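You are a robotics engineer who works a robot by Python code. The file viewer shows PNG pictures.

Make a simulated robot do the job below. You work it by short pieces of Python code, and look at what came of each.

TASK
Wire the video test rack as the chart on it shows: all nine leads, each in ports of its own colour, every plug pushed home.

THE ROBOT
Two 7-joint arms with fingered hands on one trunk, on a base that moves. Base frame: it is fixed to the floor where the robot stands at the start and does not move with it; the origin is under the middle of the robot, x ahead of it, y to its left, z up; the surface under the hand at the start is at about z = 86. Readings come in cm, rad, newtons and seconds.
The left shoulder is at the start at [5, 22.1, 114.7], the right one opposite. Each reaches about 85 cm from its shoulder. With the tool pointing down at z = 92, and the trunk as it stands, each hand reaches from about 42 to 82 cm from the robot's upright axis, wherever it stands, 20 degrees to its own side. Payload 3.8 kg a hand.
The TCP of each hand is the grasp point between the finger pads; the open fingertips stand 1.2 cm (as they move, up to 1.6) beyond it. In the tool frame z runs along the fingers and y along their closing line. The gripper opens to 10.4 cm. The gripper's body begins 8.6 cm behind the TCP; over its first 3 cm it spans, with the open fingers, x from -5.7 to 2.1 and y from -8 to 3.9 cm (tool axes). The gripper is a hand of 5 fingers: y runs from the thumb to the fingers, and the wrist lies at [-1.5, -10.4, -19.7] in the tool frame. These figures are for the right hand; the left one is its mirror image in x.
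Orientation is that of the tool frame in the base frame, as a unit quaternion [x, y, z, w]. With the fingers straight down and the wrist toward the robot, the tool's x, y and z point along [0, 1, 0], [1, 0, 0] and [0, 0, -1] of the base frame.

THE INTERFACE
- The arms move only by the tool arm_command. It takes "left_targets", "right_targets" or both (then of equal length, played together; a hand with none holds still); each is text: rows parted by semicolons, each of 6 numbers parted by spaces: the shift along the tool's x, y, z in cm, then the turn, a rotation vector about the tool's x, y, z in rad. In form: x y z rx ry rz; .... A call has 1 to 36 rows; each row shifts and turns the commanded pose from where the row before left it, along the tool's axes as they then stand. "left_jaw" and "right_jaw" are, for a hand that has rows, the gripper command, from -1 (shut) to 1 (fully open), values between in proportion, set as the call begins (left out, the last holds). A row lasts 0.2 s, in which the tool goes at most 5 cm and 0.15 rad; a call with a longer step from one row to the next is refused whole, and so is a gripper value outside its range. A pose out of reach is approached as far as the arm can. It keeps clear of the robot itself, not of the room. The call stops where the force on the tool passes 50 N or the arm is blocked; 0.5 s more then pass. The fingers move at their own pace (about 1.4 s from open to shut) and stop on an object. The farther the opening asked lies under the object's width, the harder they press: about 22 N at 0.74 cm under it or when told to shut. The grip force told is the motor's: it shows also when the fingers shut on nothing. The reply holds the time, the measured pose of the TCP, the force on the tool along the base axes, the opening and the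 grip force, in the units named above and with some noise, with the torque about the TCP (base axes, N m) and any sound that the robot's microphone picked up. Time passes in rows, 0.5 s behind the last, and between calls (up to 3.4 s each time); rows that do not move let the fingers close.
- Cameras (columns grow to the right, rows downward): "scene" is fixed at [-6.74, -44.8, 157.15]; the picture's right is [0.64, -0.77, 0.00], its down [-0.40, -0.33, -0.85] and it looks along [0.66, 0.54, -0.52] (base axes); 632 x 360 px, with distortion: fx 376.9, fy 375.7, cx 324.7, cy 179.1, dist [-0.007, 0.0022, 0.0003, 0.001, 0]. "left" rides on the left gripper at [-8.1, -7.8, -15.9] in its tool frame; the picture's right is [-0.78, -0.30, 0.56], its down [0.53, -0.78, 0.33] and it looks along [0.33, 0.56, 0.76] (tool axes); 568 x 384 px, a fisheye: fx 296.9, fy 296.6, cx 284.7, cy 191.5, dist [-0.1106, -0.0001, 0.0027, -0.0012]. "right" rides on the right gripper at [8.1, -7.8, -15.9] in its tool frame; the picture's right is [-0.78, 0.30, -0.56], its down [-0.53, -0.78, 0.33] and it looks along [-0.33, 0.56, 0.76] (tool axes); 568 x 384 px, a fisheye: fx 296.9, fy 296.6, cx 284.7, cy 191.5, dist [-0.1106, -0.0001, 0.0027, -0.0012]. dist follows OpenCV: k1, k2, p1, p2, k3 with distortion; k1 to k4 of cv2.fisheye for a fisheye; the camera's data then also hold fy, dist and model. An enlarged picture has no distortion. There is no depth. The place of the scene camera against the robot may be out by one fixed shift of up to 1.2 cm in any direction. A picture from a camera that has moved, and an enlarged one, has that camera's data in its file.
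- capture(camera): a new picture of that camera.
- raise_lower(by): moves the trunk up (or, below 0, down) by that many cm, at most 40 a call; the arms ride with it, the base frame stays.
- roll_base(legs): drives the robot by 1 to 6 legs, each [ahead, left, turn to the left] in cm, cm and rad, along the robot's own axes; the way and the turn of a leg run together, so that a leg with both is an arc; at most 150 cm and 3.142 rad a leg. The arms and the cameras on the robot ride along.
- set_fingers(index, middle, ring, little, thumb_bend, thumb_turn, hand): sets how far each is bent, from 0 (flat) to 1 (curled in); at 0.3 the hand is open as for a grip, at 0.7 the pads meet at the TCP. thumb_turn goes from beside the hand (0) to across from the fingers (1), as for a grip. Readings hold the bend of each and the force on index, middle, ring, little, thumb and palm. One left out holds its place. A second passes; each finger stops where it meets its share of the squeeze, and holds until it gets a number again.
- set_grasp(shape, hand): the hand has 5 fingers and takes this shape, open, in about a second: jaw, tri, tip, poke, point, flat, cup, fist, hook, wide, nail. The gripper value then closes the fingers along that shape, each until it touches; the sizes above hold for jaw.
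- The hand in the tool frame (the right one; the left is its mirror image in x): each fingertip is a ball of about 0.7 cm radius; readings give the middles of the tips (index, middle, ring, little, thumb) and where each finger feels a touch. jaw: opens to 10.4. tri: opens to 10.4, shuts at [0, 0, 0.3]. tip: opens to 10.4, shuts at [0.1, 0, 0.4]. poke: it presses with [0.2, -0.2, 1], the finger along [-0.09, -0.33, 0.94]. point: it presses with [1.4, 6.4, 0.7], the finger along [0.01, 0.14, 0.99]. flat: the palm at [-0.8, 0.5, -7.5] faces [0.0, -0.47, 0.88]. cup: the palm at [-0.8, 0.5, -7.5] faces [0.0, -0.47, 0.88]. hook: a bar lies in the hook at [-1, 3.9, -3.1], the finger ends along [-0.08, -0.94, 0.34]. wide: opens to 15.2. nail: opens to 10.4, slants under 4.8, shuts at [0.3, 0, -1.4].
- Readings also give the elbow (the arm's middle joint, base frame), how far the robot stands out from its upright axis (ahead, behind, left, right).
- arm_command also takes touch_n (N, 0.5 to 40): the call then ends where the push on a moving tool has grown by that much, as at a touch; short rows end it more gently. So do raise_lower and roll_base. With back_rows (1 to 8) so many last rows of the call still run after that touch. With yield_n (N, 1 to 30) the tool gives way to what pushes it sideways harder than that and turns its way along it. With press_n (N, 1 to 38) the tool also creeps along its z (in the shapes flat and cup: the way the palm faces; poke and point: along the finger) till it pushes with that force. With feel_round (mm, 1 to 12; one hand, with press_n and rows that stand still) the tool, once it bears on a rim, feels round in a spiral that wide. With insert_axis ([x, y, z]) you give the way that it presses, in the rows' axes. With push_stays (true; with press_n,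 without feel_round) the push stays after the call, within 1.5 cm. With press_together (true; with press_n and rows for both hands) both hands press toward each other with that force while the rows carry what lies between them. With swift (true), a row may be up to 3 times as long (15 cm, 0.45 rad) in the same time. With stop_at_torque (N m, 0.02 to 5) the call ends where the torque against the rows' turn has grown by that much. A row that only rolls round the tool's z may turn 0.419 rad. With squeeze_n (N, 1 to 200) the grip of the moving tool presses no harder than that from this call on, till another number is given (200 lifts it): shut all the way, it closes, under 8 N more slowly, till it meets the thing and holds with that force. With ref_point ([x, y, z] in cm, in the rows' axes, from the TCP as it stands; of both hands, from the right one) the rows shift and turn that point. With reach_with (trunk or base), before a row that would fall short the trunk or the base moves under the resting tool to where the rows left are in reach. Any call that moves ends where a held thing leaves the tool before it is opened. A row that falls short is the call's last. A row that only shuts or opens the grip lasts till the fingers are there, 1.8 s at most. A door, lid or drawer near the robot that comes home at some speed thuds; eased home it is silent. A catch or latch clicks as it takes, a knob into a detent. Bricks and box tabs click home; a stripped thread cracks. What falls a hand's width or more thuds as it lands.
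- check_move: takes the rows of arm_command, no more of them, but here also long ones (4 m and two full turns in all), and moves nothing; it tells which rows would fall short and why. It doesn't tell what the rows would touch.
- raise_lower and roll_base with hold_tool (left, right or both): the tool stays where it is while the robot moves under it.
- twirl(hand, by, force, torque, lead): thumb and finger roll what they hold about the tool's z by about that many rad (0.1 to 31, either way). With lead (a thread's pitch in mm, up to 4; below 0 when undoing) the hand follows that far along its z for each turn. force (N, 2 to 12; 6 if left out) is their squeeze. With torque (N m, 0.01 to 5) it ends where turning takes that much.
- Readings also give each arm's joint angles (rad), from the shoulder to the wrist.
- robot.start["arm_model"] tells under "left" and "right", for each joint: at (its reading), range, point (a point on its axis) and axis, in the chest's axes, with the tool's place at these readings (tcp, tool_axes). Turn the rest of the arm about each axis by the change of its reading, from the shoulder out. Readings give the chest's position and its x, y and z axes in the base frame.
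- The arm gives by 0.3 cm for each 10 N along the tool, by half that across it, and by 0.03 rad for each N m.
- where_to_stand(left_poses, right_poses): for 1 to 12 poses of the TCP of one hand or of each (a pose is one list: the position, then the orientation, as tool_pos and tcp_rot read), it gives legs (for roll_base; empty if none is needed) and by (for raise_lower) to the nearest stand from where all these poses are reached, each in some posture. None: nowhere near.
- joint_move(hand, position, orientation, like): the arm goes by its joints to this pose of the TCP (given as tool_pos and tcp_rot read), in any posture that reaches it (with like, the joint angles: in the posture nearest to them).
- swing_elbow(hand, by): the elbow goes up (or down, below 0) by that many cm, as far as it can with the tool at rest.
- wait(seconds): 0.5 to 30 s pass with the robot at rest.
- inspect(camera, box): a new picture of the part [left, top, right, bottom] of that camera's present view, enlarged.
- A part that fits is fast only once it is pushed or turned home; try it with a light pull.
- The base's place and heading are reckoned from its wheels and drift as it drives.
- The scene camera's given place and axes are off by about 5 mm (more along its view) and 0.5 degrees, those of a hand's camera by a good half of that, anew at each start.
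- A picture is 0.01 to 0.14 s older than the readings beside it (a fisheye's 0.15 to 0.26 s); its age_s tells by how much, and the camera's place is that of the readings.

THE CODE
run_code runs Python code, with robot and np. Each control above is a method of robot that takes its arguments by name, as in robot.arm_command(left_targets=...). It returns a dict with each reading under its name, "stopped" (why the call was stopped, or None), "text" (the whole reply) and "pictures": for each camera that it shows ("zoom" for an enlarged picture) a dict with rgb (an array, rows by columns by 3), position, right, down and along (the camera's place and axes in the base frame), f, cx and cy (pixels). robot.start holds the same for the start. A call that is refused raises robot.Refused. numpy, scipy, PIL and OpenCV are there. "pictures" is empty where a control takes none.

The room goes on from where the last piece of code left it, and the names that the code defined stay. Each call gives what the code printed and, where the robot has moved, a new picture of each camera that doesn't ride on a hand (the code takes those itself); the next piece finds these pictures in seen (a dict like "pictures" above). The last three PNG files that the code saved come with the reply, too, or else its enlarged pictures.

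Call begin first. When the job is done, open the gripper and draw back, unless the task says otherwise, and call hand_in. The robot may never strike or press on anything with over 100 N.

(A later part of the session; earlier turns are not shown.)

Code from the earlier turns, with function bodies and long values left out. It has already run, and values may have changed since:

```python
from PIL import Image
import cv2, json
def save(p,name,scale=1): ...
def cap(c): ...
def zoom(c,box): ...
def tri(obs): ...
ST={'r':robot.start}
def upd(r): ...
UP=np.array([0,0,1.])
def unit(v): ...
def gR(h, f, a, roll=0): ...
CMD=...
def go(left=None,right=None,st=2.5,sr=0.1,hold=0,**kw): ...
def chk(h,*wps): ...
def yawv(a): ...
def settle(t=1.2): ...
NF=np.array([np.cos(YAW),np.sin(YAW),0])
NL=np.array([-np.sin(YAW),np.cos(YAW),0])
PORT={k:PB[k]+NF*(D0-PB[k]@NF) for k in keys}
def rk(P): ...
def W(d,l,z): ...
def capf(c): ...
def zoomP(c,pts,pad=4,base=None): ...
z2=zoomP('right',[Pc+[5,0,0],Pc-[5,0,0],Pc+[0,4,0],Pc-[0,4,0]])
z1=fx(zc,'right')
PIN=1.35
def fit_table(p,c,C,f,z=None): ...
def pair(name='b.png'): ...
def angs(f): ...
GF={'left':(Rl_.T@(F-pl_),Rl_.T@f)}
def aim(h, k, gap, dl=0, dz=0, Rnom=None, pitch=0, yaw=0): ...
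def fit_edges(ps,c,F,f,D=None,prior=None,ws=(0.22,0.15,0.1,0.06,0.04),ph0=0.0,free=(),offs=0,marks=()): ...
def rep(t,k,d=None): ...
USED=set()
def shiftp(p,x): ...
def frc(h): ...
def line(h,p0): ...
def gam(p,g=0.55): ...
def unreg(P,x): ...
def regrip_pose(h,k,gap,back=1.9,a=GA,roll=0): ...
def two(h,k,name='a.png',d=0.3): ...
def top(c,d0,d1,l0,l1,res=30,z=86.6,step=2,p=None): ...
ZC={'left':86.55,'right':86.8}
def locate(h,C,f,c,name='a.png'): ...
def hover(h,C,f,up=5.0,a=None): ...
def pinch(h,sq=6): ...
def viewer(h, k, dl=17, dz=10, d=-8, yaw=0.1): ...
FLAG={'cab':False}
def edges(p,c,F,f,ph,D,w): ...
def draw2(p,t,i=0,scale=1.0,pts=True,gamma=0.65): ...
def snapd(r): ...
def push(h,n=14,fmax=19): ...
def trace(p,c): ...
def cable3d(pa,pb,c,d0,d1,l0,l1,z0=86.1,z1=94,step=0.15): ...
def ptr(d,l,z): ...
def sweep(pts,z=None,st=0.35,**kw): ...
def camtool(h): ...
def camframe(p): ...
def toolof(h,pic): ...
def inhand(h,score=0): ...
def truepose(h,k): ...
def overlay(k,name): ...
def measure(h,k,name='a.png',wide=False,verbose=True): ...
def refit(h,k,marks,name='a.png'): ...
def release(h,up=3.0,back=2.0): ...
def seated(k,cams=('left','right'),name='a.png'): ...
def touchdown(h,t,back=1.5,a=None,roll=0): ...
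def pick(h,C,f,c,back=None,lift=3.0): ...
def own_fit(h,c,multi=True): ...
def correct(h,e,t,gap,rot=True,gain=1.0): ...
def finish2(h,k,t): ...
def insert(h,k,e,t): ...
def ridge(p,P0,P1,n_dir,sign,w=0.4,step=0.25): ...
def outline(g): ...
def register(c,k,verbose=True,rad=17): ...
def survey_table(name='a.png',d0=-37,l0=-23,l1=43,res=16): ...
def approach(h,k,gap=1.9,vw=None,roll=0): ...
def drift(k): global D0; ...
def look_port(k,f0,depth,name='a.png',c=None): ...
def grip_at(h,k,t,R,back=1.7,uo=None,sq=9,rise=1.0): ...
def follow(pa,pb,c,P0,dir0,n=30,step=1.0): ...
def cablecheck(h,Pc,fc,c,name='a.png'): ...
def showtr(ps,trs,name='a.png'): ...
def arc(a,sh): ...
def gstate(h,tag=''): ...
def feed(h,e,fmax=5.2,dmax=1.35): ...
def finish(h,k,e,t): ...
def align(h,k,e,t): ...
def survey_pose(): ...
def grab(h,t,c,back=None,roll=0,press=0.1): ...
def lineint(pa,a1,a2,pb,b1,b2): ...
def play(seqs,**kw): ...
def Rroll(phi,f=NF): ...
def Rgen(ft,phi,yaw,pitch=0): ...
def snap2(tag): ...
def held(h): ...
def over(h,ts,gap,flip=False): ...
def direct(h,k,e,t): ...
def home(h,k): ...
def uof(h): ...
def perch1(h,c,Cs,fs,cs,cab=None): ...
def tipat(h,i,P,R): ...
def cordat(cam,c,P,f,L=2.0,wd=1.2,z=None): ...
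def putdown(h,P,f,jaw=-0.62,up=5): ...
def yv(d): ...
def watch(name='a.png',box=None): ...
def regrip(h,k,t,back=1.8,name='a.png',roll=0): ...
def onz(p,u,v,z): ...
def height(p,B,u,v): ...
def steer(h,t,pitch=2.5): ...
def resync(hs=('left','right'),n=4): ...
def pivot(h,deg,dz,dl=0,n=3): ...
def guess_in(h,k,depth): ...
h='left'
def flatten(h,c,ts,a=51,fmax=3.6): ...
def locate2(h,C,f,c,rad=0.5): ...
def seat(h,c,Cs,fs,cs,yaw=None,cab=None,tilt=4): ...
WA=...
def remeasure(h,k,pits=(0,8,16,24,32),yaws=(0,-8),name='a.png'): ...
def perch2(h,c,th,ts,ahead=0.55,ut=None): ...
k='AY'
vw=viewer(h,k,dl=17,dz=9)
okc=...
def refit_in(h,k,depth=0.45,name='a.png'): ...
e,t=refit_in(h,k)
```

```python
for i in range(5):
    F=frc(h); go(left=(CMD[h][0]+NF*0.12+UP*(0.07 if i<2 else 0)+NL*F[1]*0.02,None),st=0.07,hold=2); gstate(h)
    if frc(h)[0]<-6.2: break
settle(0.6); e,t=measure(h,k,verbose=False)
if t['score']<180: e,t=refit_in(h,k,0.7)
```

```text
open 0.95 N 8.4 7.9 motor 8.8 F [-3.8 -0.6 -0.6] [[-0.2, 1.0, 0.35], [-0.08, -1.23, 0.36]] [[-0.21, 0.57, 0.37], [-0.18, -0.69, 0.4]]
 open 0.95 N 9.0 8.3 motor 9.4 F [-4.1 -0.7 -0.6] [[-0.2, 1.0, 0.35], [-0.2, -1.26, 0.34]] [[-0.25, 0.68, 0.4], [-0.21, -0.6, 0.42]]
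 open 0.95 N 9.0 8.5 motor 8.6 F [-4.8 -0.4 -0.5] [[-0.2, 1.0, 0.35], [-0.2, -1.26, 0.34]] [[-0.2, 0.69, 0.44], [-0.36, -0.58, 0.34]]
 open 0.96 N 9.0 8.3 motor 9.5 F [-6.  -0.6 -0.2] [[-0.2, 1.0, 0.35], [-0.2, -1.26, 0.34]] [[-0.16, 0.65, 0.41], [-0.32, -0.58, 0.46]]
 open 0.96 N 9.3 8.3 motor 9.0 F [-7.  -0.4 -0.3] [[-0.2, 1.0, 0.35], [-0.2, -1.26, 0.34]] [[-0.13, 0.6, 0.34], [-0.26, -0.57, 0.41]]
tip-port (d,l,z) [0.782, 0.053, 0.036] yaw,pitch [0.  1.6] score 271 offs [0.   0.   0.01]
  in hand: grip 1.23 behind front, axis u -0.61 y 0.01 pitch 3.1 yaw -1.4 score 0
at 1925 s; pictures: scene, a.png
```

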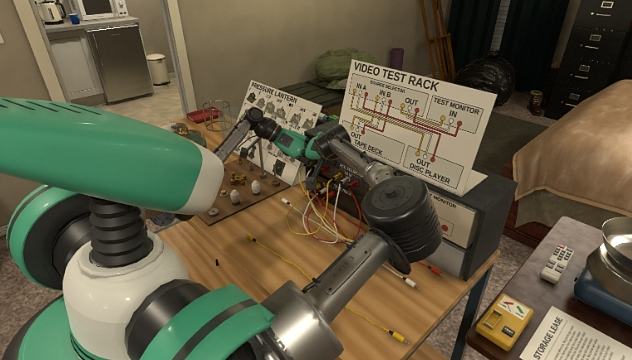

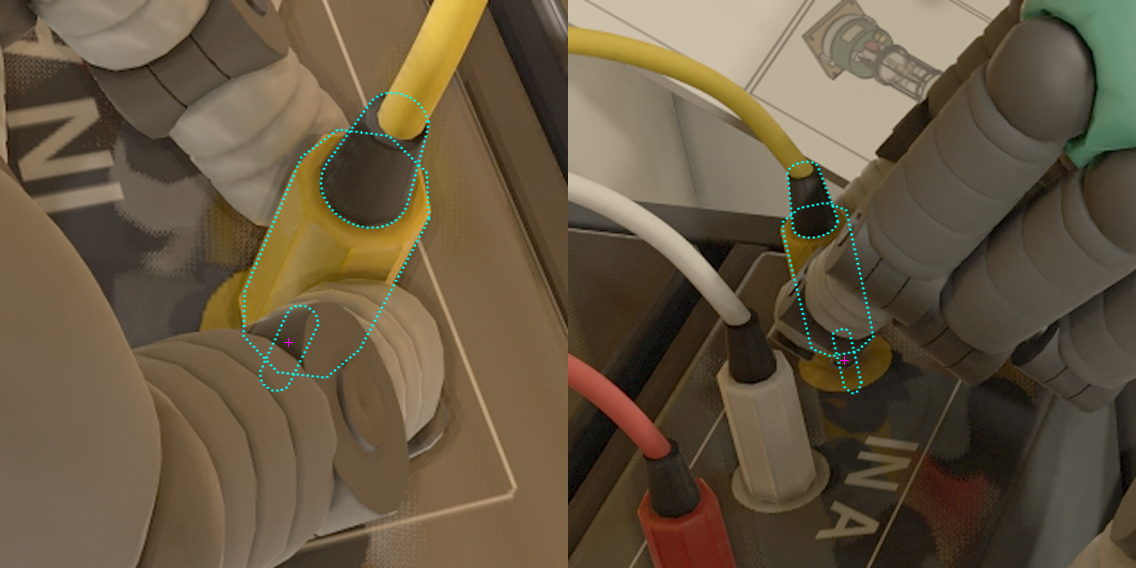

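```python
USED.add(k); print(finish2(h,k,t))
```

```text
tip-port (d,l,z) [0.794, -0.03, -0.006] yaw,pitch [-0.3  0.5] score 293 offs [ 0. -0.  0.]
  in hand: grip 1.17 behind front, axis u -0.62 y 0.05 pitch 1.8 yaw -1.1 score 0
  shift [-0.63 -0.1  -0.18]
  shift [ 0.07 -0.05  0.  ]
  grip 14.4 15.4 0.69 [1.  0.8 0.3]
  moved [-0.16 -0.13  0.1 ] F [-1.5  1.6  1.4] 15.7 17.3 0.76 
  moved [-0.12 -0.17  0.08] F [-6.8 -0.4  0.2] 17.2 17.1 0.77 
  moved [ 0.14 -0.22  0.09] F [-10.3  -0.6   0.8] 17.5 17.8 0.78 
  moved [ 0.14 -0.27  0.14] F [-11.9  -1.2   1.4] 17.8 17.0 0.78 
  moved [ 0.53 -0.21  0.23] F [-12.2  -0.6   0.5] 17.1 17.4 0.78 
  moved [ 0.65 -0.06  0.2 ] F [-11.3  -0.3   0.9] 17.2 17.2 0.78 SNAP
  moved [ 0.77 -0.14  0.29] F [-14.5  -0.7   0.8] 17.8 17.8 0.81 
  last [-16.5  -0.7   0.9]
released [-4.1  0.4  0. ] [-0.6 -0.1  0.2] 1.82
AY SEAT gap (d,l,z) [0.0, -0.01, 0.03] [-0.2  0.7] 333
True
at 1949 s; pictures: scene, a.png
```

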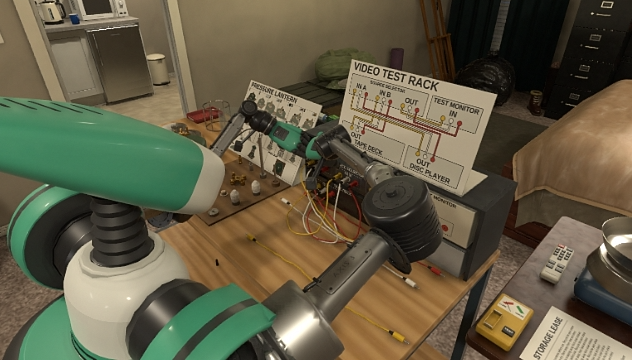

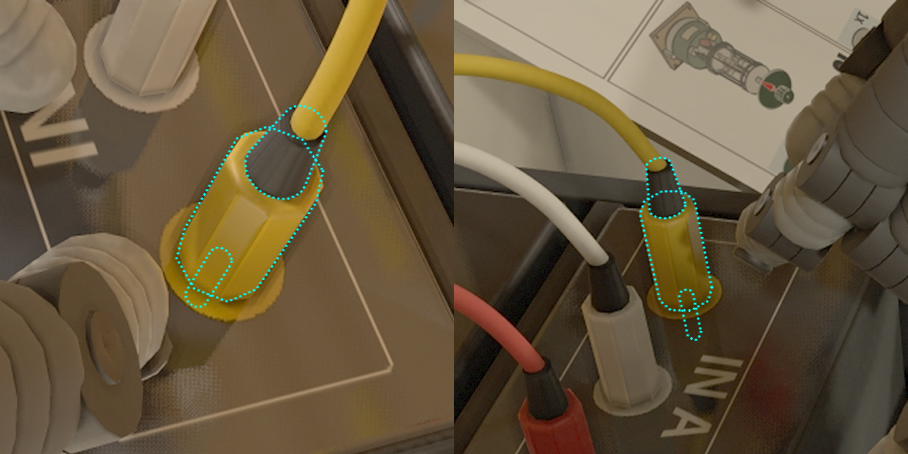

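```python
go(left=(W(-9,32,109),gR('left',yawv(0.1),42)),right=(W(-12,5,111),gR('right',yawv(-0.2),40)),st=1.5)
print(chk('left',(W(-14,32,110),gR('left',yawv(0.6),25,-10)))[:30],chk('right',(W(-16,-12,110),gR('right',yawv(-0.9),25,-10)))[:30])
survey_pose(); survey_table('a.png'); print(ST['r']['left_elbow'],ST['r']['right_elbow']); pair('b.png')
```

```text
every row is in reach
left fin every row is in reach
right fi
[28.32, 36.04, 106.1] [21.86, -40.86, 130.89]
at 1956 s; pictures: scene, a.png, b.png
```

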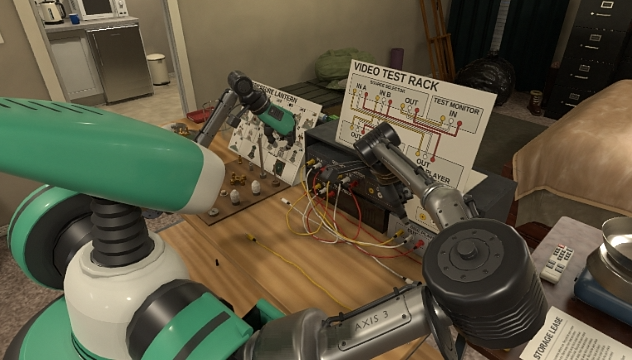

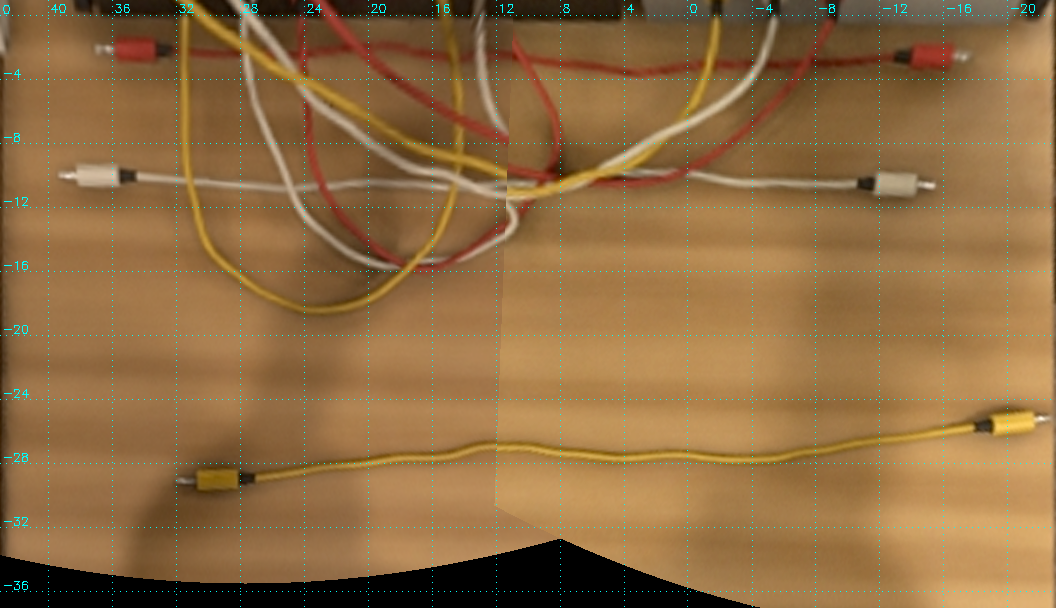

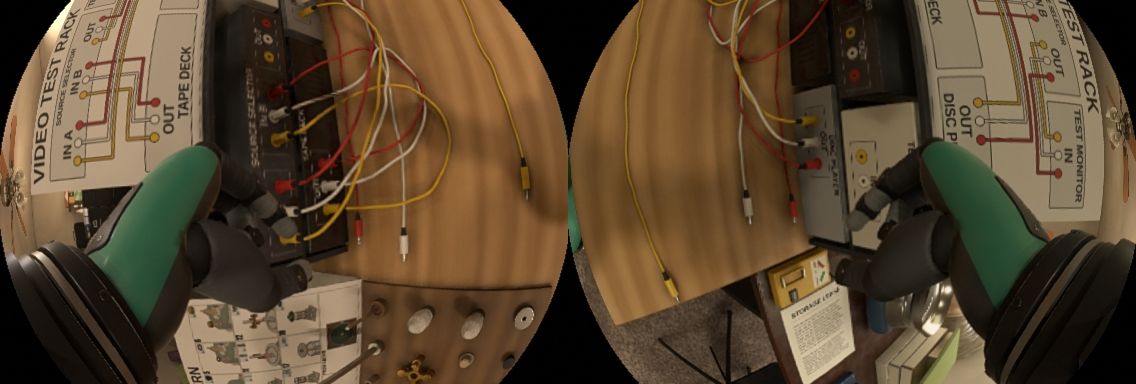

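```python
pr1=capf('right')
r=upd(robot.swing_elbow(hand='right',by=-20)); print(r['right_elbow'])
go(left=(W(-20,28,110),gR('left',yawv(0.6),30)),right=(W(-18,-22,108),gR('right',yawv(-1.2),35)),st=2)
r=upd(robot.raise_lower(by=8,hold_tool='both')); print(r['stopped']); resync()
pr2=capf('right'); sc=cap('scene')
Image.fromarray(np.hstack([gam(pr1,0.7),gam(pr2,0.7)])).save('a.png'); print(ST['r']['left_elbow'],ST['r']['right_elbow'])
```

```text
[28.65, -37.98, 110.74]
None
[17.9, 39.35, 106.33] [17.72, -46.27, 117.05]
at 1963 s; pictures: scene, a.png
```

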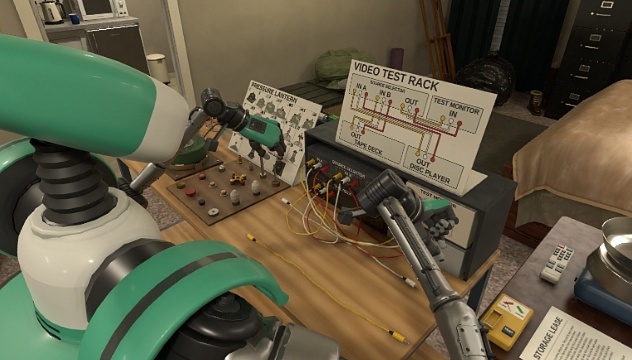

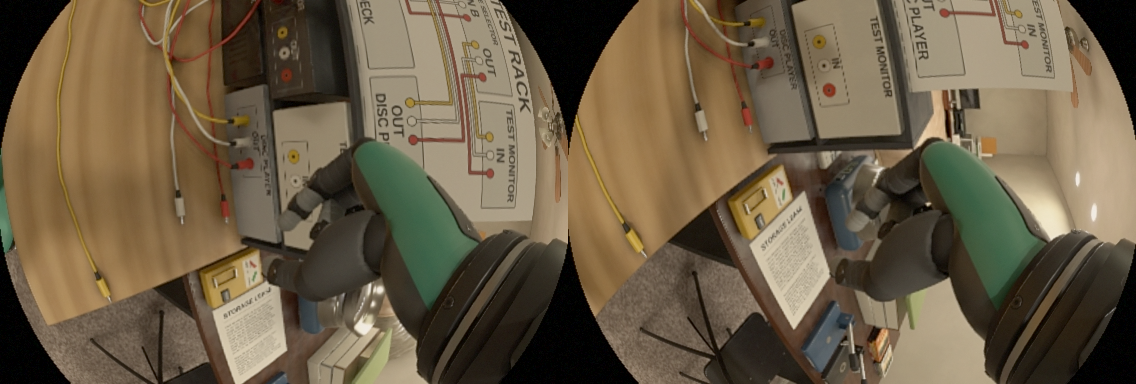

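```python
X,e_=tri([(pr2,235,191),(sc,553,306)]); print('paper corner',rk(X),e_); zt=X[2]
for nm,(u,v) in dict(paper_fl=(182,243),paper_fr=(226,329),stapler=(262,335),desk_front=(215,350),scale=(275,210),chair=(185,345)).items(): print(nm,rk(onz(pr2,u,v,zt)))
h='right'
print(chk(h,(W(-11,-13,92),gR(h,-NL,45)),(W(-11,-30,90),gR(h,-NL,45)),(W(-11,-52,91),gR(h,-NL,45)),(W(-27,-52,92),gR(h,yv(-110),45)),(W(-38,-45,92),gR(h,yv(-115),45)))[:300])
```

```text
paper corner [ 19.55 -39.82  74.84] [0.1857599805497863, 0.1857599805497716]
paper_fl [ -1.38 -39.88  74.84]
paper_fr [ -1.76 -68.64  74.84]
stapler [  9.57 -87.16  74.84]
desk_front [ -8.64 -69.94  74.84]
scale [ 35.86 -55.5   74.84]
chair [-14.66 -59.38  74.84]
every row is in reach
right fingertips at the last pose, as now bent (base frame): [[28.7, -49.0, 91.9], [28.5, -45.3, 96.2], [27.9, -45.7, 97.8], [27.7, -45.9, 99.1], [25.7, -47.3, 92.0]]
at 1963 s; pictures: scene
```

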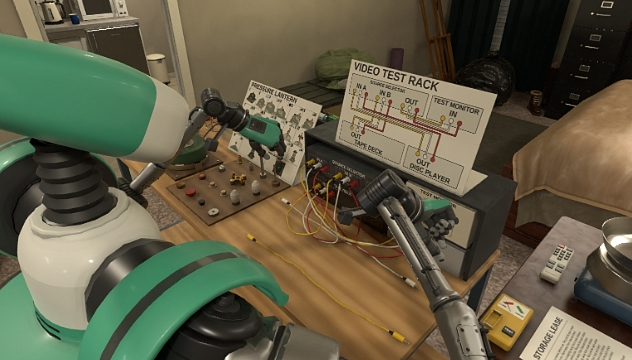

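```python
h='right'; FLAG['cab']=False; C=W(-10.6,-13.1,86.65); f=-NL
print(chk(h,(W(-12,-14,98),gR(h,f,45)),hover(h,C,f),(C+UP*0.4,gR(h,f,45)))[:30])
go(right=(W(-12,-14,98),gR(h,f,45)),st=1.5); r=go(right=hover(h,C,f),right_jaw=-0.62,squeeze_n=200,st=0.8,touch_n=3); settle(); gstate(h)
t=locate2(h,C,f,'W'); Image.fromarray(ST['loc_'+h]).save('a.png'); pair('b.png'); print(ST['r']['right_elbow'])
```

```text
every row is in reach
right fi
 open 1.68 N 0.0 0.0 motor 0.0 F [-0.1  0.1  0.1] [[-0.01, 1.69, 0.35], [-0.04, -1.83, 0.43]] [None, None]
right plug at [-10.62 -12.99  86.8 ] yaw -92.2 score 169
[27.07, -29.07, 110.34]
at 1970 s; pictures: scene, a.png, b.png
```

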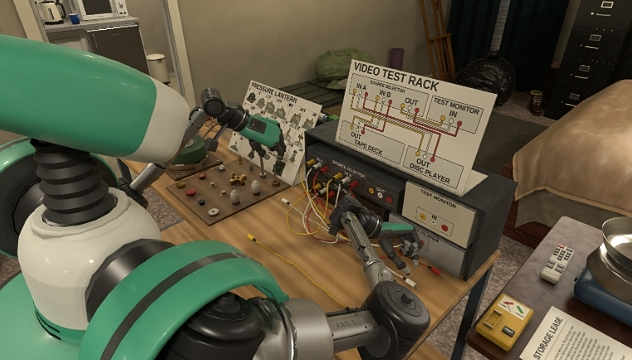

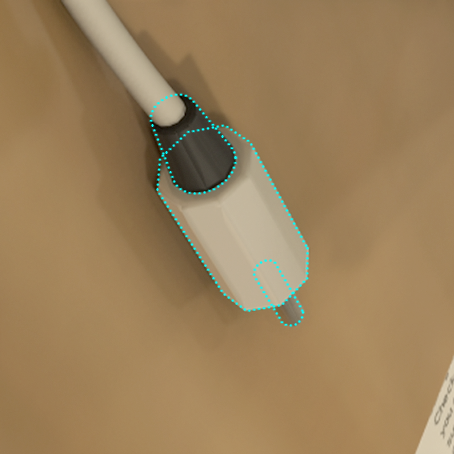

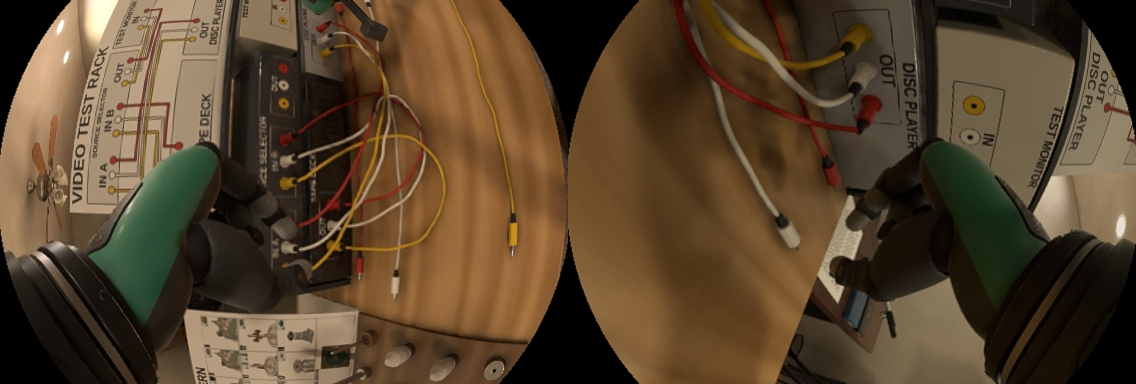

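```python
grab(h,t,'W',back=1.5)
if ST['r'][h+'_finger forces'][0]>1.2:
    go(right=(W(-15,-19,89.6),None),st=0.5); gstate(h)
    print(seat(h,'W',W(-25.4,-20.3,86.8),yv(-83),'Y',yaw=-98))
```

```text
STOPPED: stopped in row 13 (right hand): the force on the tool changed by as much as was asked; the commanded 
right down: z 87.05 off [-0.02  0.09] [ 1.  -0.3  0. ]
pressed open 1.92 N 2.4 0.3 motor 0.1 F [-0.1  0.7  2.8] [[-0.03, 1.72, 0.44], [0.02, -1.75, 0.24]] [[0.33, 1.83, 1.33], None]
right pinch open 0.57 ff 10.2 6.5 F [1.2 0.2 3.7] z 87.21 [[0.07, 0.99, 0.49], [-0.05, -1.16, 0.32]] [[0.15, 0.82, 0.84], [0.11, -0.56, 0.36]]
lifted open 0.29 N 4.1 4.1 motor 3.3 F [-0.3 -0.2  0.3] [[0.07, 1.07, 0.47], [-0.05, -1.16, 0.32]] [[0.07, 0.6, 0.43], [0.05, -0.59, 0.36]]
  in hand: grip 1.83 behind front, axis u -0.64 y 0.11 pitch 2.4 yaw -2.3 score 88
 open 0.18 N 4.0 4.0 motor 2.8 F [-0.4  0.3  0.1] [[0.15, 0.99, 0.53], [-0.02, -1.24, 0.42]] [[0.1, 0.65, 0.61], [0.1, -0.61, 0.5]]
 open 0.28 N 4.2 4.1 motor 2.9 F [-0.2  0.3  0.1] [[0.09, 1.12, 0.47], [-0.03, -1.24, 0.29]] [[0.06, 0.61, 0.49], [0.19, -0.64, 0.42]]
  in hand: grip 1.78 behind front, axis u -0.63 y 0.10 pitch 1.9 yaw -2.9 score 131
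right plug at [-25.41 -20.41  86.8 ] yaw -82.9 score 119
rel [0.11 0.07 3.04]
rest z 88.16 open 0.59 N 7.9 7.6 motor 7.0 F [0.1 0.3 3. ] [[0.09, 1.12, 0.47], [0.0, -1.06, 0.27]] [[0.08, 0.71, 0.5], [0.06, -0.58, 0.43]]
loose 1.12 open 0.89 N 0.1 0.2 motor 0.1 F [ 0.1 -0.   1.3] [[0.17, 1.26, 0.54], [-0.15, -1.37, 0.26]] [None, None]
 down 0.10 open 0.89 N 0.1 0.1 motor 0.0 F [ 0.5 -0.  -0.6] [[0.17, 1.26, 0.54], [-0.15, -1.37, 0.26]] [None, None]
  in hand: grip 1.66 behind front, axis u -0.26 y 0.10 pitch -0.3 yaw -4.4 score 121
right pinch open 0.72 ff 5.9 5.9 F [0.1 0.  0. ] z 88.3 [[0.09, 1.04, 0.41], [-0.16, -1.27, 0.33]] [[0.12, 0.48, 0.39], [-0.03, -0.71, 0.3]]
lifted open 0.59 N 5.6 5.5 motor 5.7 F [ 0.5  0.3 -0.3] [[0.1, 1.09, 0.53], [0.01, -1.23, 0.18]] [[0.1, 0.62, 0.39], [-0.09, -0.6, 0.3]]
  in hand: grip 1.78 behind front, axis u -0.38 y 0.09 pitch 0.7 yaw -0.5 score 119
True
at 2006 s; pictures: scene, b.png, a.png
```

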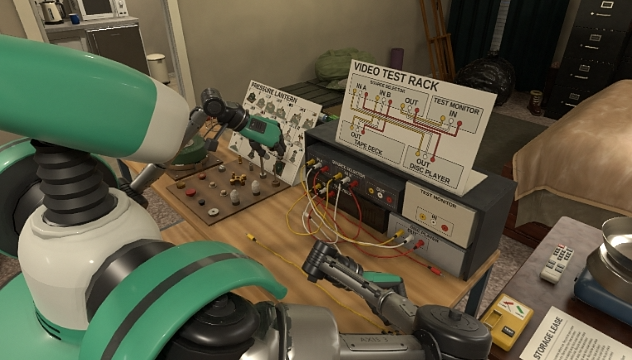

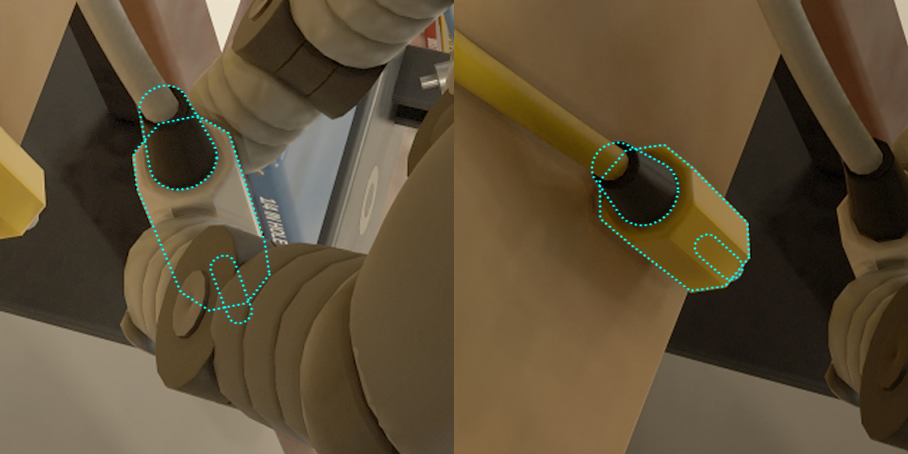

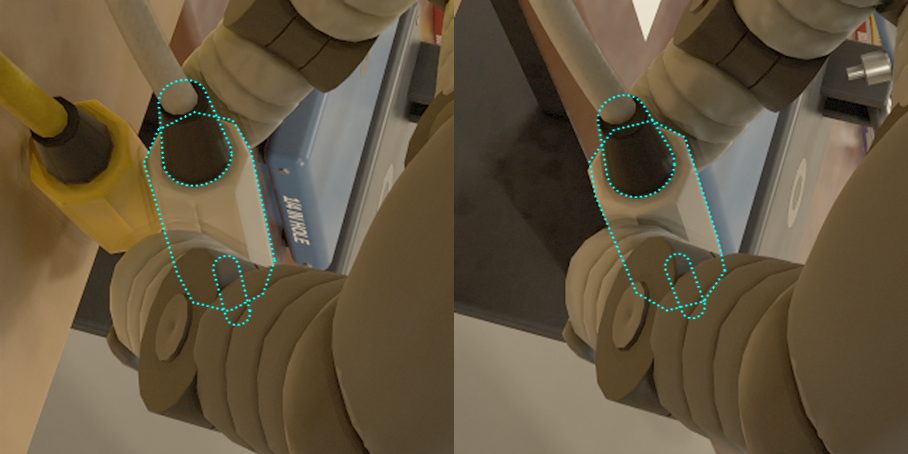

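```python
LV=(W(-16,20,108),gR('left',yawv(0.5),28)); print(chk('left',LV)[:30]); go(left=LV,st=2)
for w in [(W(-15,-26,89.5),gR(h,yv(-92),45)),(W(-11,-36,89.5),gR(h,yv(-90),45))]:
    r=go(right=w,st=0.6,sr=0.05,touch_n=2.2); gstate(h)
    if r['stopped']: break
settle(0.8); Image.fromarray(top('left',-30,0,-14,36,res=18)).save('a.png')
```

```text
every row is in reach
left fin
 open 0.59 N 5.5 5.5 motor 5.4 F [-0.2  0.1  0.3] [[0.1, 1.09, 0.53], [0.01, -1.23, 0.18]] [[0.13, 0.55, 0.32], [-0.1, -0.62, 0.32]]
 open 0.59 N 5.5 5.5 motor 5.6 F [-0.7  0.   0.3] [[0.1, 1.09, 0.53], [0.01, -1.23, 0.18]] [[0.0, 0.65, 0.42], [-0.03, -0.66, 0.28]]
at 2018 s; pictures: scene, a.png
```

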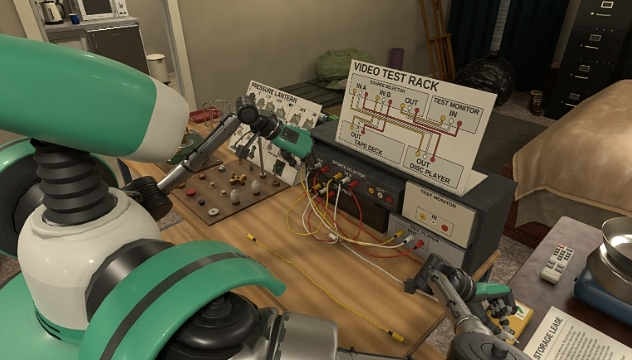

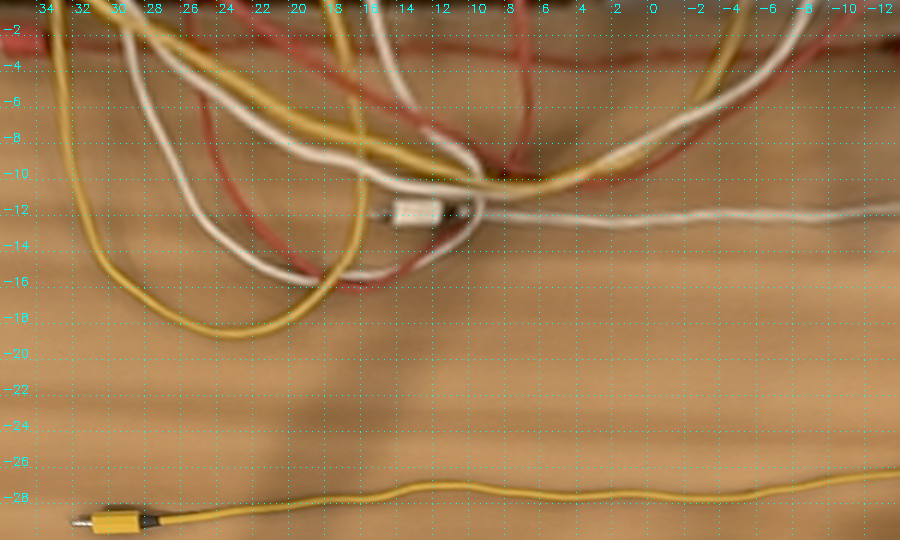

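```python
ws=[(W(-14,-43,90),gR(h,yv(-94),45)),(W(-30,-45,91),gR(h,yv(-108),45)),(W(-42,-43,91),gR(h,yv(-118),45))]
print(chk(h,*ws)[:200])
for w in ws:
    r=go(right=w,st=0.6,sr=0.05,touch_n=2.2); gstate(h)
    if r['stopped']: break
settle(0.8); Image.fromarray(top('left',-34,-4,-24,20,res=18)).save('a.png'); print(ST['r']['right_elbow'])
```

```text
every row is in reach
right fingertips at the last pose, as now bent (base frame): [[24.4, -46.4, 90.7], [25.4, -42.5, 95.7], [24.8, -42.8, 97.5], [24.4, -43.2, 98.7], [22.5, -45.1, 90.9]]
 open 0.59 N 5.5 5.5 motor 5.6 F [ 0.2 -0.2  0. ] [[0.1, 1.09, 0.53], [0.01, -1.23, 0.18]] [[0.02, 0.58, 0.39], [-0.05, -0.54, 0.29]]
 open 0.59 N 5.5 5.5 motor 5.8 F [-0.4  0.2 -0.3] [[0.1, 1.09, 0.53], [0.01, -1.23, 0.18]] [[0.08, 0.6, 0.37], [-0.03, -0.62, 0.31]]
 open 0.59 N 5.5 5.5 motor 5.5 F [-0.6 -0.3 -0.3] [[0.1, 1.09, 0.53], [0.01, -1.23, 0.18]] [[-0.05, 0.56, 0.42], [-0.1, -0.6, 0.26]]
[4.38, -51.53, 122.32]
at 2035 s; pictures: scene, a.png
```

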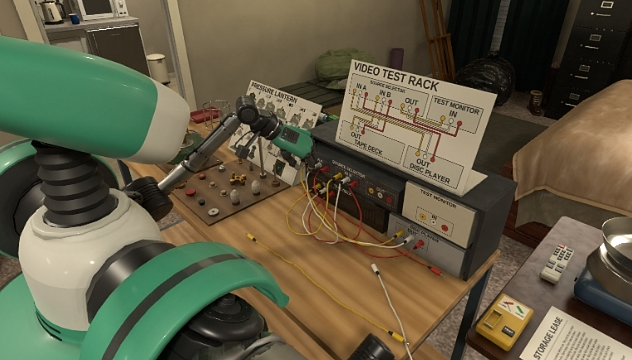

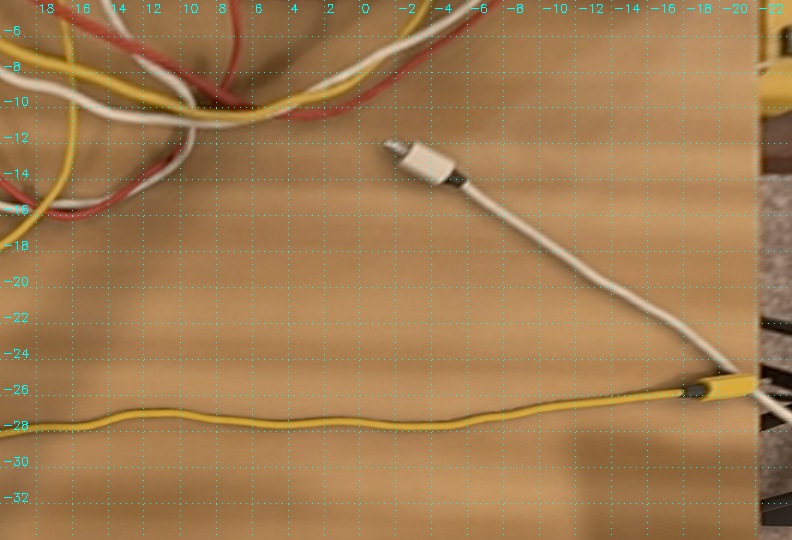

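```python
P=W(-25.5,-21.5,86.6); bx=[P+NL*5,P-NL*5,P+NF*4,P-NF*4]
z1=zoomP('left',bx); z2=zoom('scene',[380,315,425,360])
Image.fromarray(np.hstack([gam(z1,0.7),cv2.resize(gam(z2,0.8),(1005,568))])).save('a.png')
```

```text
Traceback (most recent call last):
  File "code208", line 2, in <module>
    z1=zoomP('left',bx); z2=zoom('scene',[380,315,425,360])
  File "code16", line 15, in zoomP
    return fx(zoom(c,[lo[0],lo[1],np.ceil(hi[0]),np.ceil(hi[1])]),c)
              ~~~~^^^^^^^^^^^^^^^^^^^^^^^^^^^^^^^^^^^^^^^^^^^^^^^
  File "code2", line 6, in zoom
    return robot.inspect(camera=c,box=[int(b) for b in box])['pictures']['zoom']
           ~~~~~~~~~~~~~^^^^^^^^^^^^^^^^^^^^^^^^^^^^^^^^^^^^
Refused: -15 is not a number from 0 to 384
at 2035 s; pictures: none, as the robot has not moved
```

```python
z2=zoom('scene',[375,320,425,350]); save(z2,'a.png'); pair('b.png')
```

```text
at 2035 s; pictures: a.png, b.png
```

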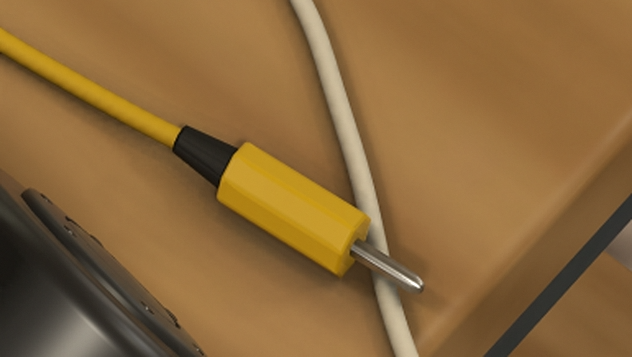

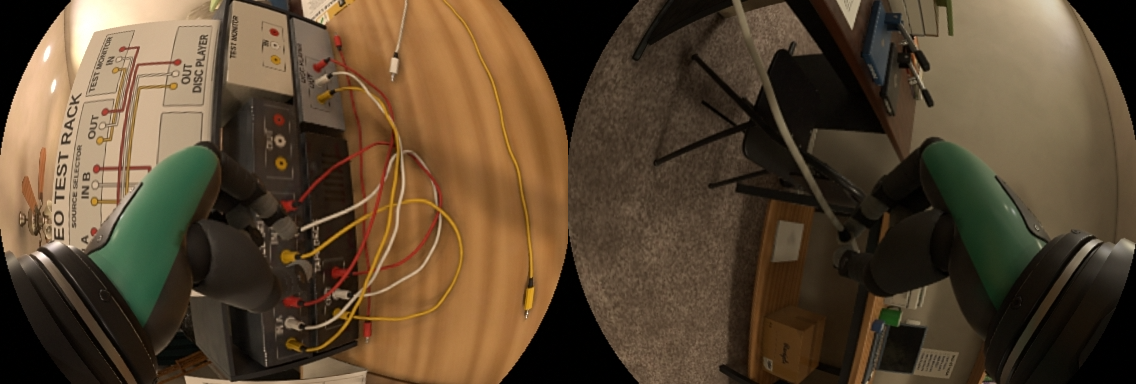

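```python
ws=[(W(-26,-51,91),gR(h,yv(-100),45)),(W(-26,-48,104),gR(h,yv(-102),62)),(W(-42,-38,106),gR(h,yv(-118),62))]
print(chk(h,*ws)[:200])
for i,w in enumerate(ws):
    r=go(right=w,st=0.7,sr=0.05,touch_n=2.5); gstate(h)
    if r['stopped']: break
    if i==0: settle(0.6); save(zoom('scene',[350,260,450,350]),'b.png')
LV=(W(-18,10,106),gR('left',yawv(0.3),28)); go(left=LV,st=2)
settle(0.8); Image.fromarray(top('left',-34,-4,-20,20,res=18)).save('a.png'); own_fit(h,'W')
```

```text
right hand would fall short: row 3 (row 3: joint 4 at its end (1 is at the shoulder); short by 2.6 cm and 0.035 rad; the last pose is in reach with the trunk moved by 5.0 cm; with reach_with the robot
 open 0.59 N 5.4 5.5 motor 5.8 F [ 0.3 -0.6 -1. ] [[0.1, 1.09, 0.53], [0.01, -1.23, 0.18]] [[0.04, 0.55, 0.38], [-0.09, -0.51, 0.31]]
 open 0.59 N 5.5 5.5 motor 6.4 F [-0.3  0.4  0. ] [[0.1, 1.09, 0.53], [0.01, -1.23, 0.18]] [[0.05, 0.61, 0.42], [-0.06, -0.65, 0.34]]
pose error right [ 1.8  -1.43 -0.28] 0.027
Traceback (most recent call last):
  File "code210", line 4, in <module>
    r=go(right=w,st=0.7,sr=0.05,touch_n=2.5); gstate(h)
  File "code8", line 35, in go
    return play(seqs,**kw)
  File "code109", line 13, in play
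    raise RuntimeError('fell short: '+str(bad)+' '+r['text'][:300])
RuntimeError: fell short: ['right'] t: 2059.6
left_tool_pos: [55.96, 14.62, 108.56]
left_tcp_rot: [0.951, 0.191, 0.237, -0.049]
left_ft_force: [0.2, 0.3, -0.3]
left_torque: [0.0, 0.0, 0.0]
left_opening: 1.82
left_gripper_force: 0.1
left_shape: tip
left_bend: [0.63, 0.93, 0.95, 0.96, 0.63, 1.0]
left_finger forces: [0.0, 0.0, 0.0, 0.0,
at 2060 s; pictures: scene, b.png
```

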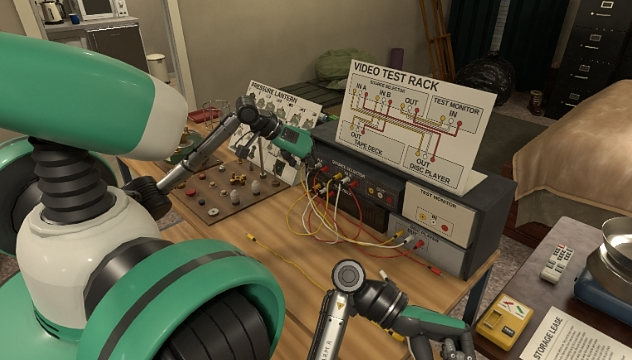

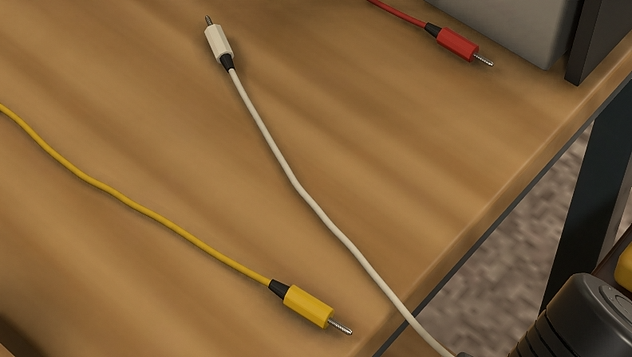

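```python
def must(h,*wps):
    txt=chk(h,*wps)
    if not txt.startswith('every'): raise RuntimeError(txt[:300])
resync(('right',),2); gstate(h); print(rk(CMD[h][0]))
LV=(W(-18,8,106),gR('left',yawv(0.2),28)); must('left',LV); go(left=LV,st=2)
settle(0.8); Image.fromarray(top('left',-34,-4,-22,20,res=18)).save('a.png'); own_fit(h,'W'); pair('b.png')
```

```text
open 0.59 N 5.4 5.4 motor 5.9 F [-0.1 -0.1  0.1] [[0.1, 1.09, 0.53], [0.01, -1.23, 0.18]] [[-0.02, 0.64, 0.35], [-0.1, -0.65, 0.28]]
[-40.05 -39.25 105.68]
  in hand: grip 1.63 behind front, axis u -0.33 y 0.09 pitch 3.4 yaw -0.5 score 101
at 2066 s; pictures: scene, a.png, b.png
```

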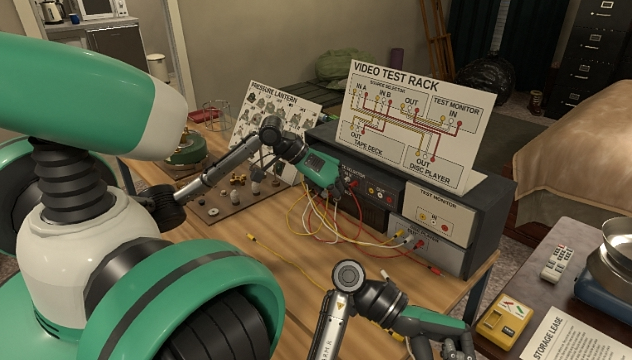

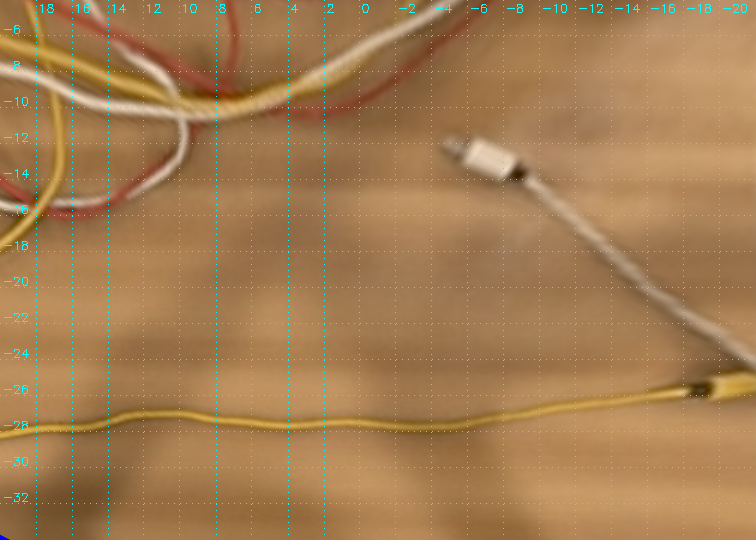

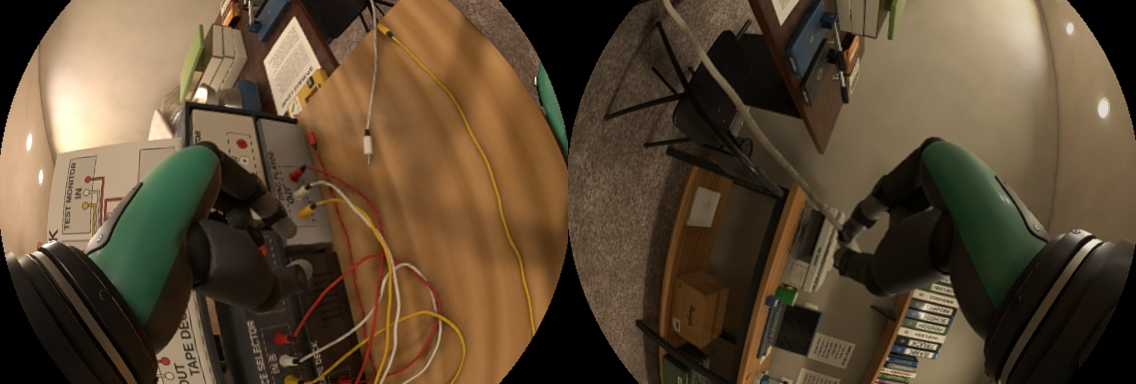

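```python
w=(W(-35,-43,101),gR('right',yv(-112),55)); must('right',w); go(right=w,st=0.7,sr=0.05); gstate('right')
h='left'; FLAG['cab']=True; C=W(-13,-7.3,86.65); f=yv(62)
w1=(W(-16,-6,99),gR(h,f,45)); must(h,w1,hover(h,C,f),(C+UP*0.4,gR(h,f,45)))
go(left=w1,st=1.5,sr=0.08); print(ST['r']['left_elbow']); r=go(left=hover(h,C,f),left_jaw=-0.62,squeeze_n=200,st=0.8,touch_n=3); settle(); print(ST['r']['left_elbow'])
t=locate2(h,C,f,'W'); Image.fromarray(ST['loc_'+h]).save('a.png'); pair('b.png')
```

```text
open 0.56 N 5.8 5.9 motor 6.3 F [ 0.2 -0.7  0.7] [[0.1, 1.09, 0.53], [0.01, -1.23, 0.18]] [[0.03, 0.62, 0.37], [-0.06, -0.65, 0.35]]
[26.94, 14.6, 109.77]
[26.77, 11.5, 112.15]
left plug at [-13.51  -7.47  86.55] yaw 91.2 score 47
at 2077 s; pictures: scene, a.png, b.png
```

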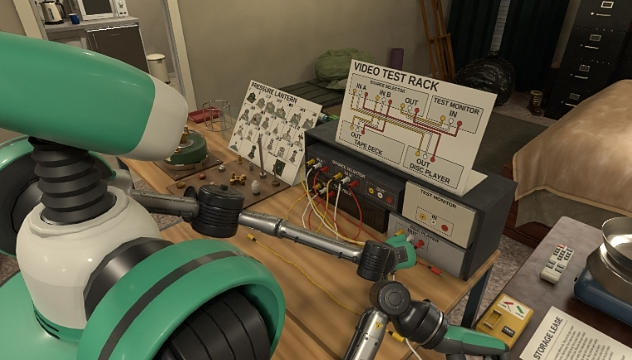

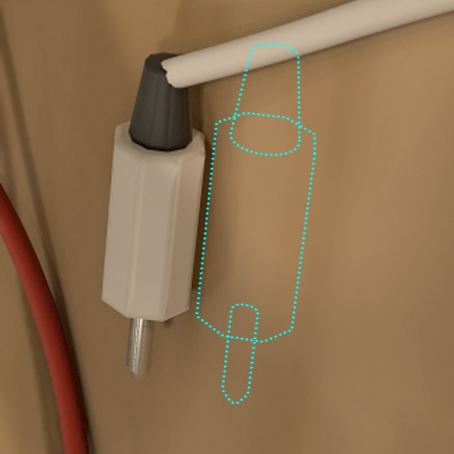

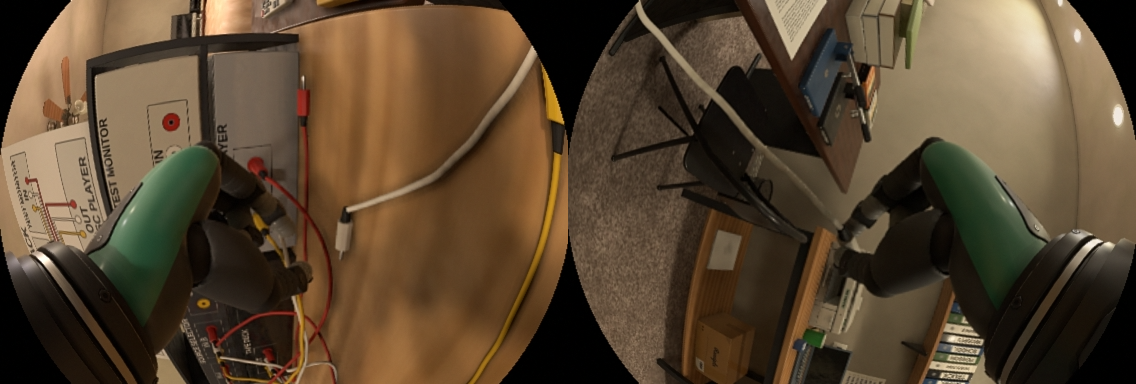

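```python
w=(W(-41,-45,98),gR('right',yv(-115),52)); must('right',w); go(right=w,st=0.4,sr=0.05); gstate('right'); settle(0.8)
FLAG['cab']=False
Image.fromarray(top(h,-24,-4,-20,0,res=24)).save('b.png')
def findplug(h,c,C,yaws,rad=1.5):
    z=zoomP(h,[C+NF*a+NL*b+UP*cc for a in (-3.5,3.5) for b in (-3.5,3.5) for cc in (-0.5,0.7)]); best=None
    for yw in yaws:
        u=fit_table(z,c,C,yv(yw),ZC[h])
        if u is not None and (best is None or u['q']>best['q']): best=u
    print('coarse',rk(best['C']),angs(best['f']),best['q']); return locate2(h,best['C'],unit(np.r_[best['f'][:2],0]),c,rad=0.3)
t=findplug(h,'W',W(-14,-9.5,86.6),(50,70,90)); Image.fromarray(ST['loc_'+h]).save('a.png')
```

```text
open 0.61 N 6.0 6.1 motor 5.8 F [-0.1  0.2 -0.3] [[0.1, 1.09, 0.53], [0.01, -1.23, 0.18]] [[-0.01, 0.6, 0.38], [0.08, -0.58, 0.32]]
coarse [-18.13 -14.05  86.55] [50.1  0. ] 0.3886792452830189
left plug at [-17.78 -14.34  86.55] yaw 50.2 score 50
at 2082 s; pictures: scene, b.png, a.png
```

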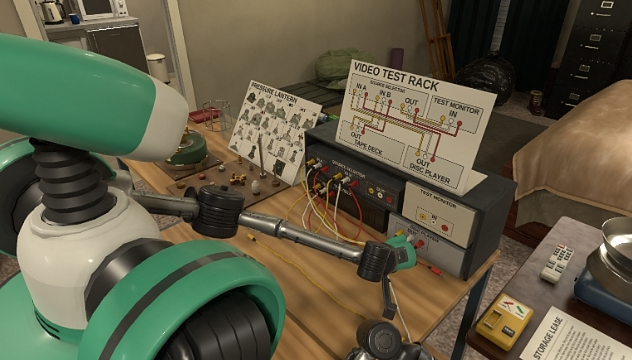

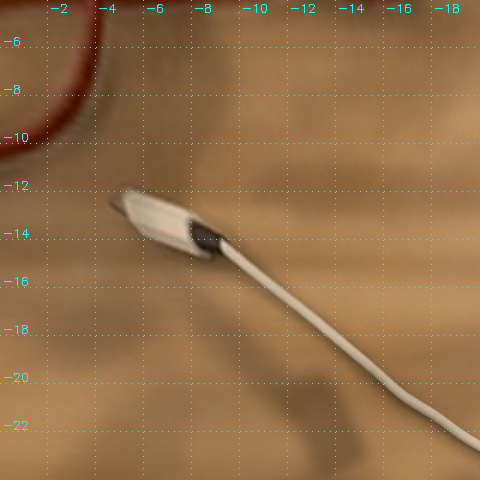

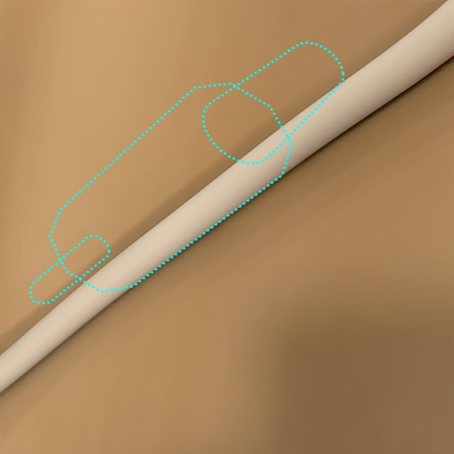

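```python
t=locate2(h,W(-13.4,-7.1,86.6),yv(70),'W'); im0=ST['loc_'+h]
if t['score']>120:
    grab(h,t,'W',back=1.5); Image.fromarray(np.hstack([im0,ST['own']])).save('a.png'); gstate('right')
else: Image.fromarray(im0).save('a.png')
```

```text
left plug at [-13.43  -7.08  86.55] yaw 70.8 score 170
pose error left [ 0.07 -0.04  1.84] 0.038
Traceback (most recent call last):
  File "code95", line 4, in grab
    touchdown(h,t,back,roll=roll)
    ~~~~~~~~~^^^^^^^^^^^^^^^^^^^^
  File "code61", line 4, in touchdown
    go(**{h:(P+UP*1.2,R),h+'_jaw':-0.62},st=1.0); go(**{h:(P,R)},st=0.4,hold=3)
                                                  ~~^^^^^^^^^^^^^^^^^^^^^^^^^^^
  File "code8", line 35, in go
    return play(seqs,**kw)
  File "code109", line 13, in play
    raise RuntimeError('fell short: '+str(bad)+' '+r['text'][:300])
RuntimeError: fell short: ['left'] t: 2083.7
left_tool_pos: [55.57, -13.23, 89.72]
left_tcp_rot: [0.788, 0.482, 0.328, -0.199]
left_ft_force: [-0.6, -0.5, 0.3]
left_torque: [0.0, -0.01, -0.01]
left_opening: 2.02
left_gripper_force: 0.2
left_shape: tip
left_bend: [0.62, 0.93, 0.95, 0.96, 0.62, 1.0]
left_finger forces: [0.0, 0.1, 0.0,
at 2084 s; pictures: scene, 4016_zoom.png
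```

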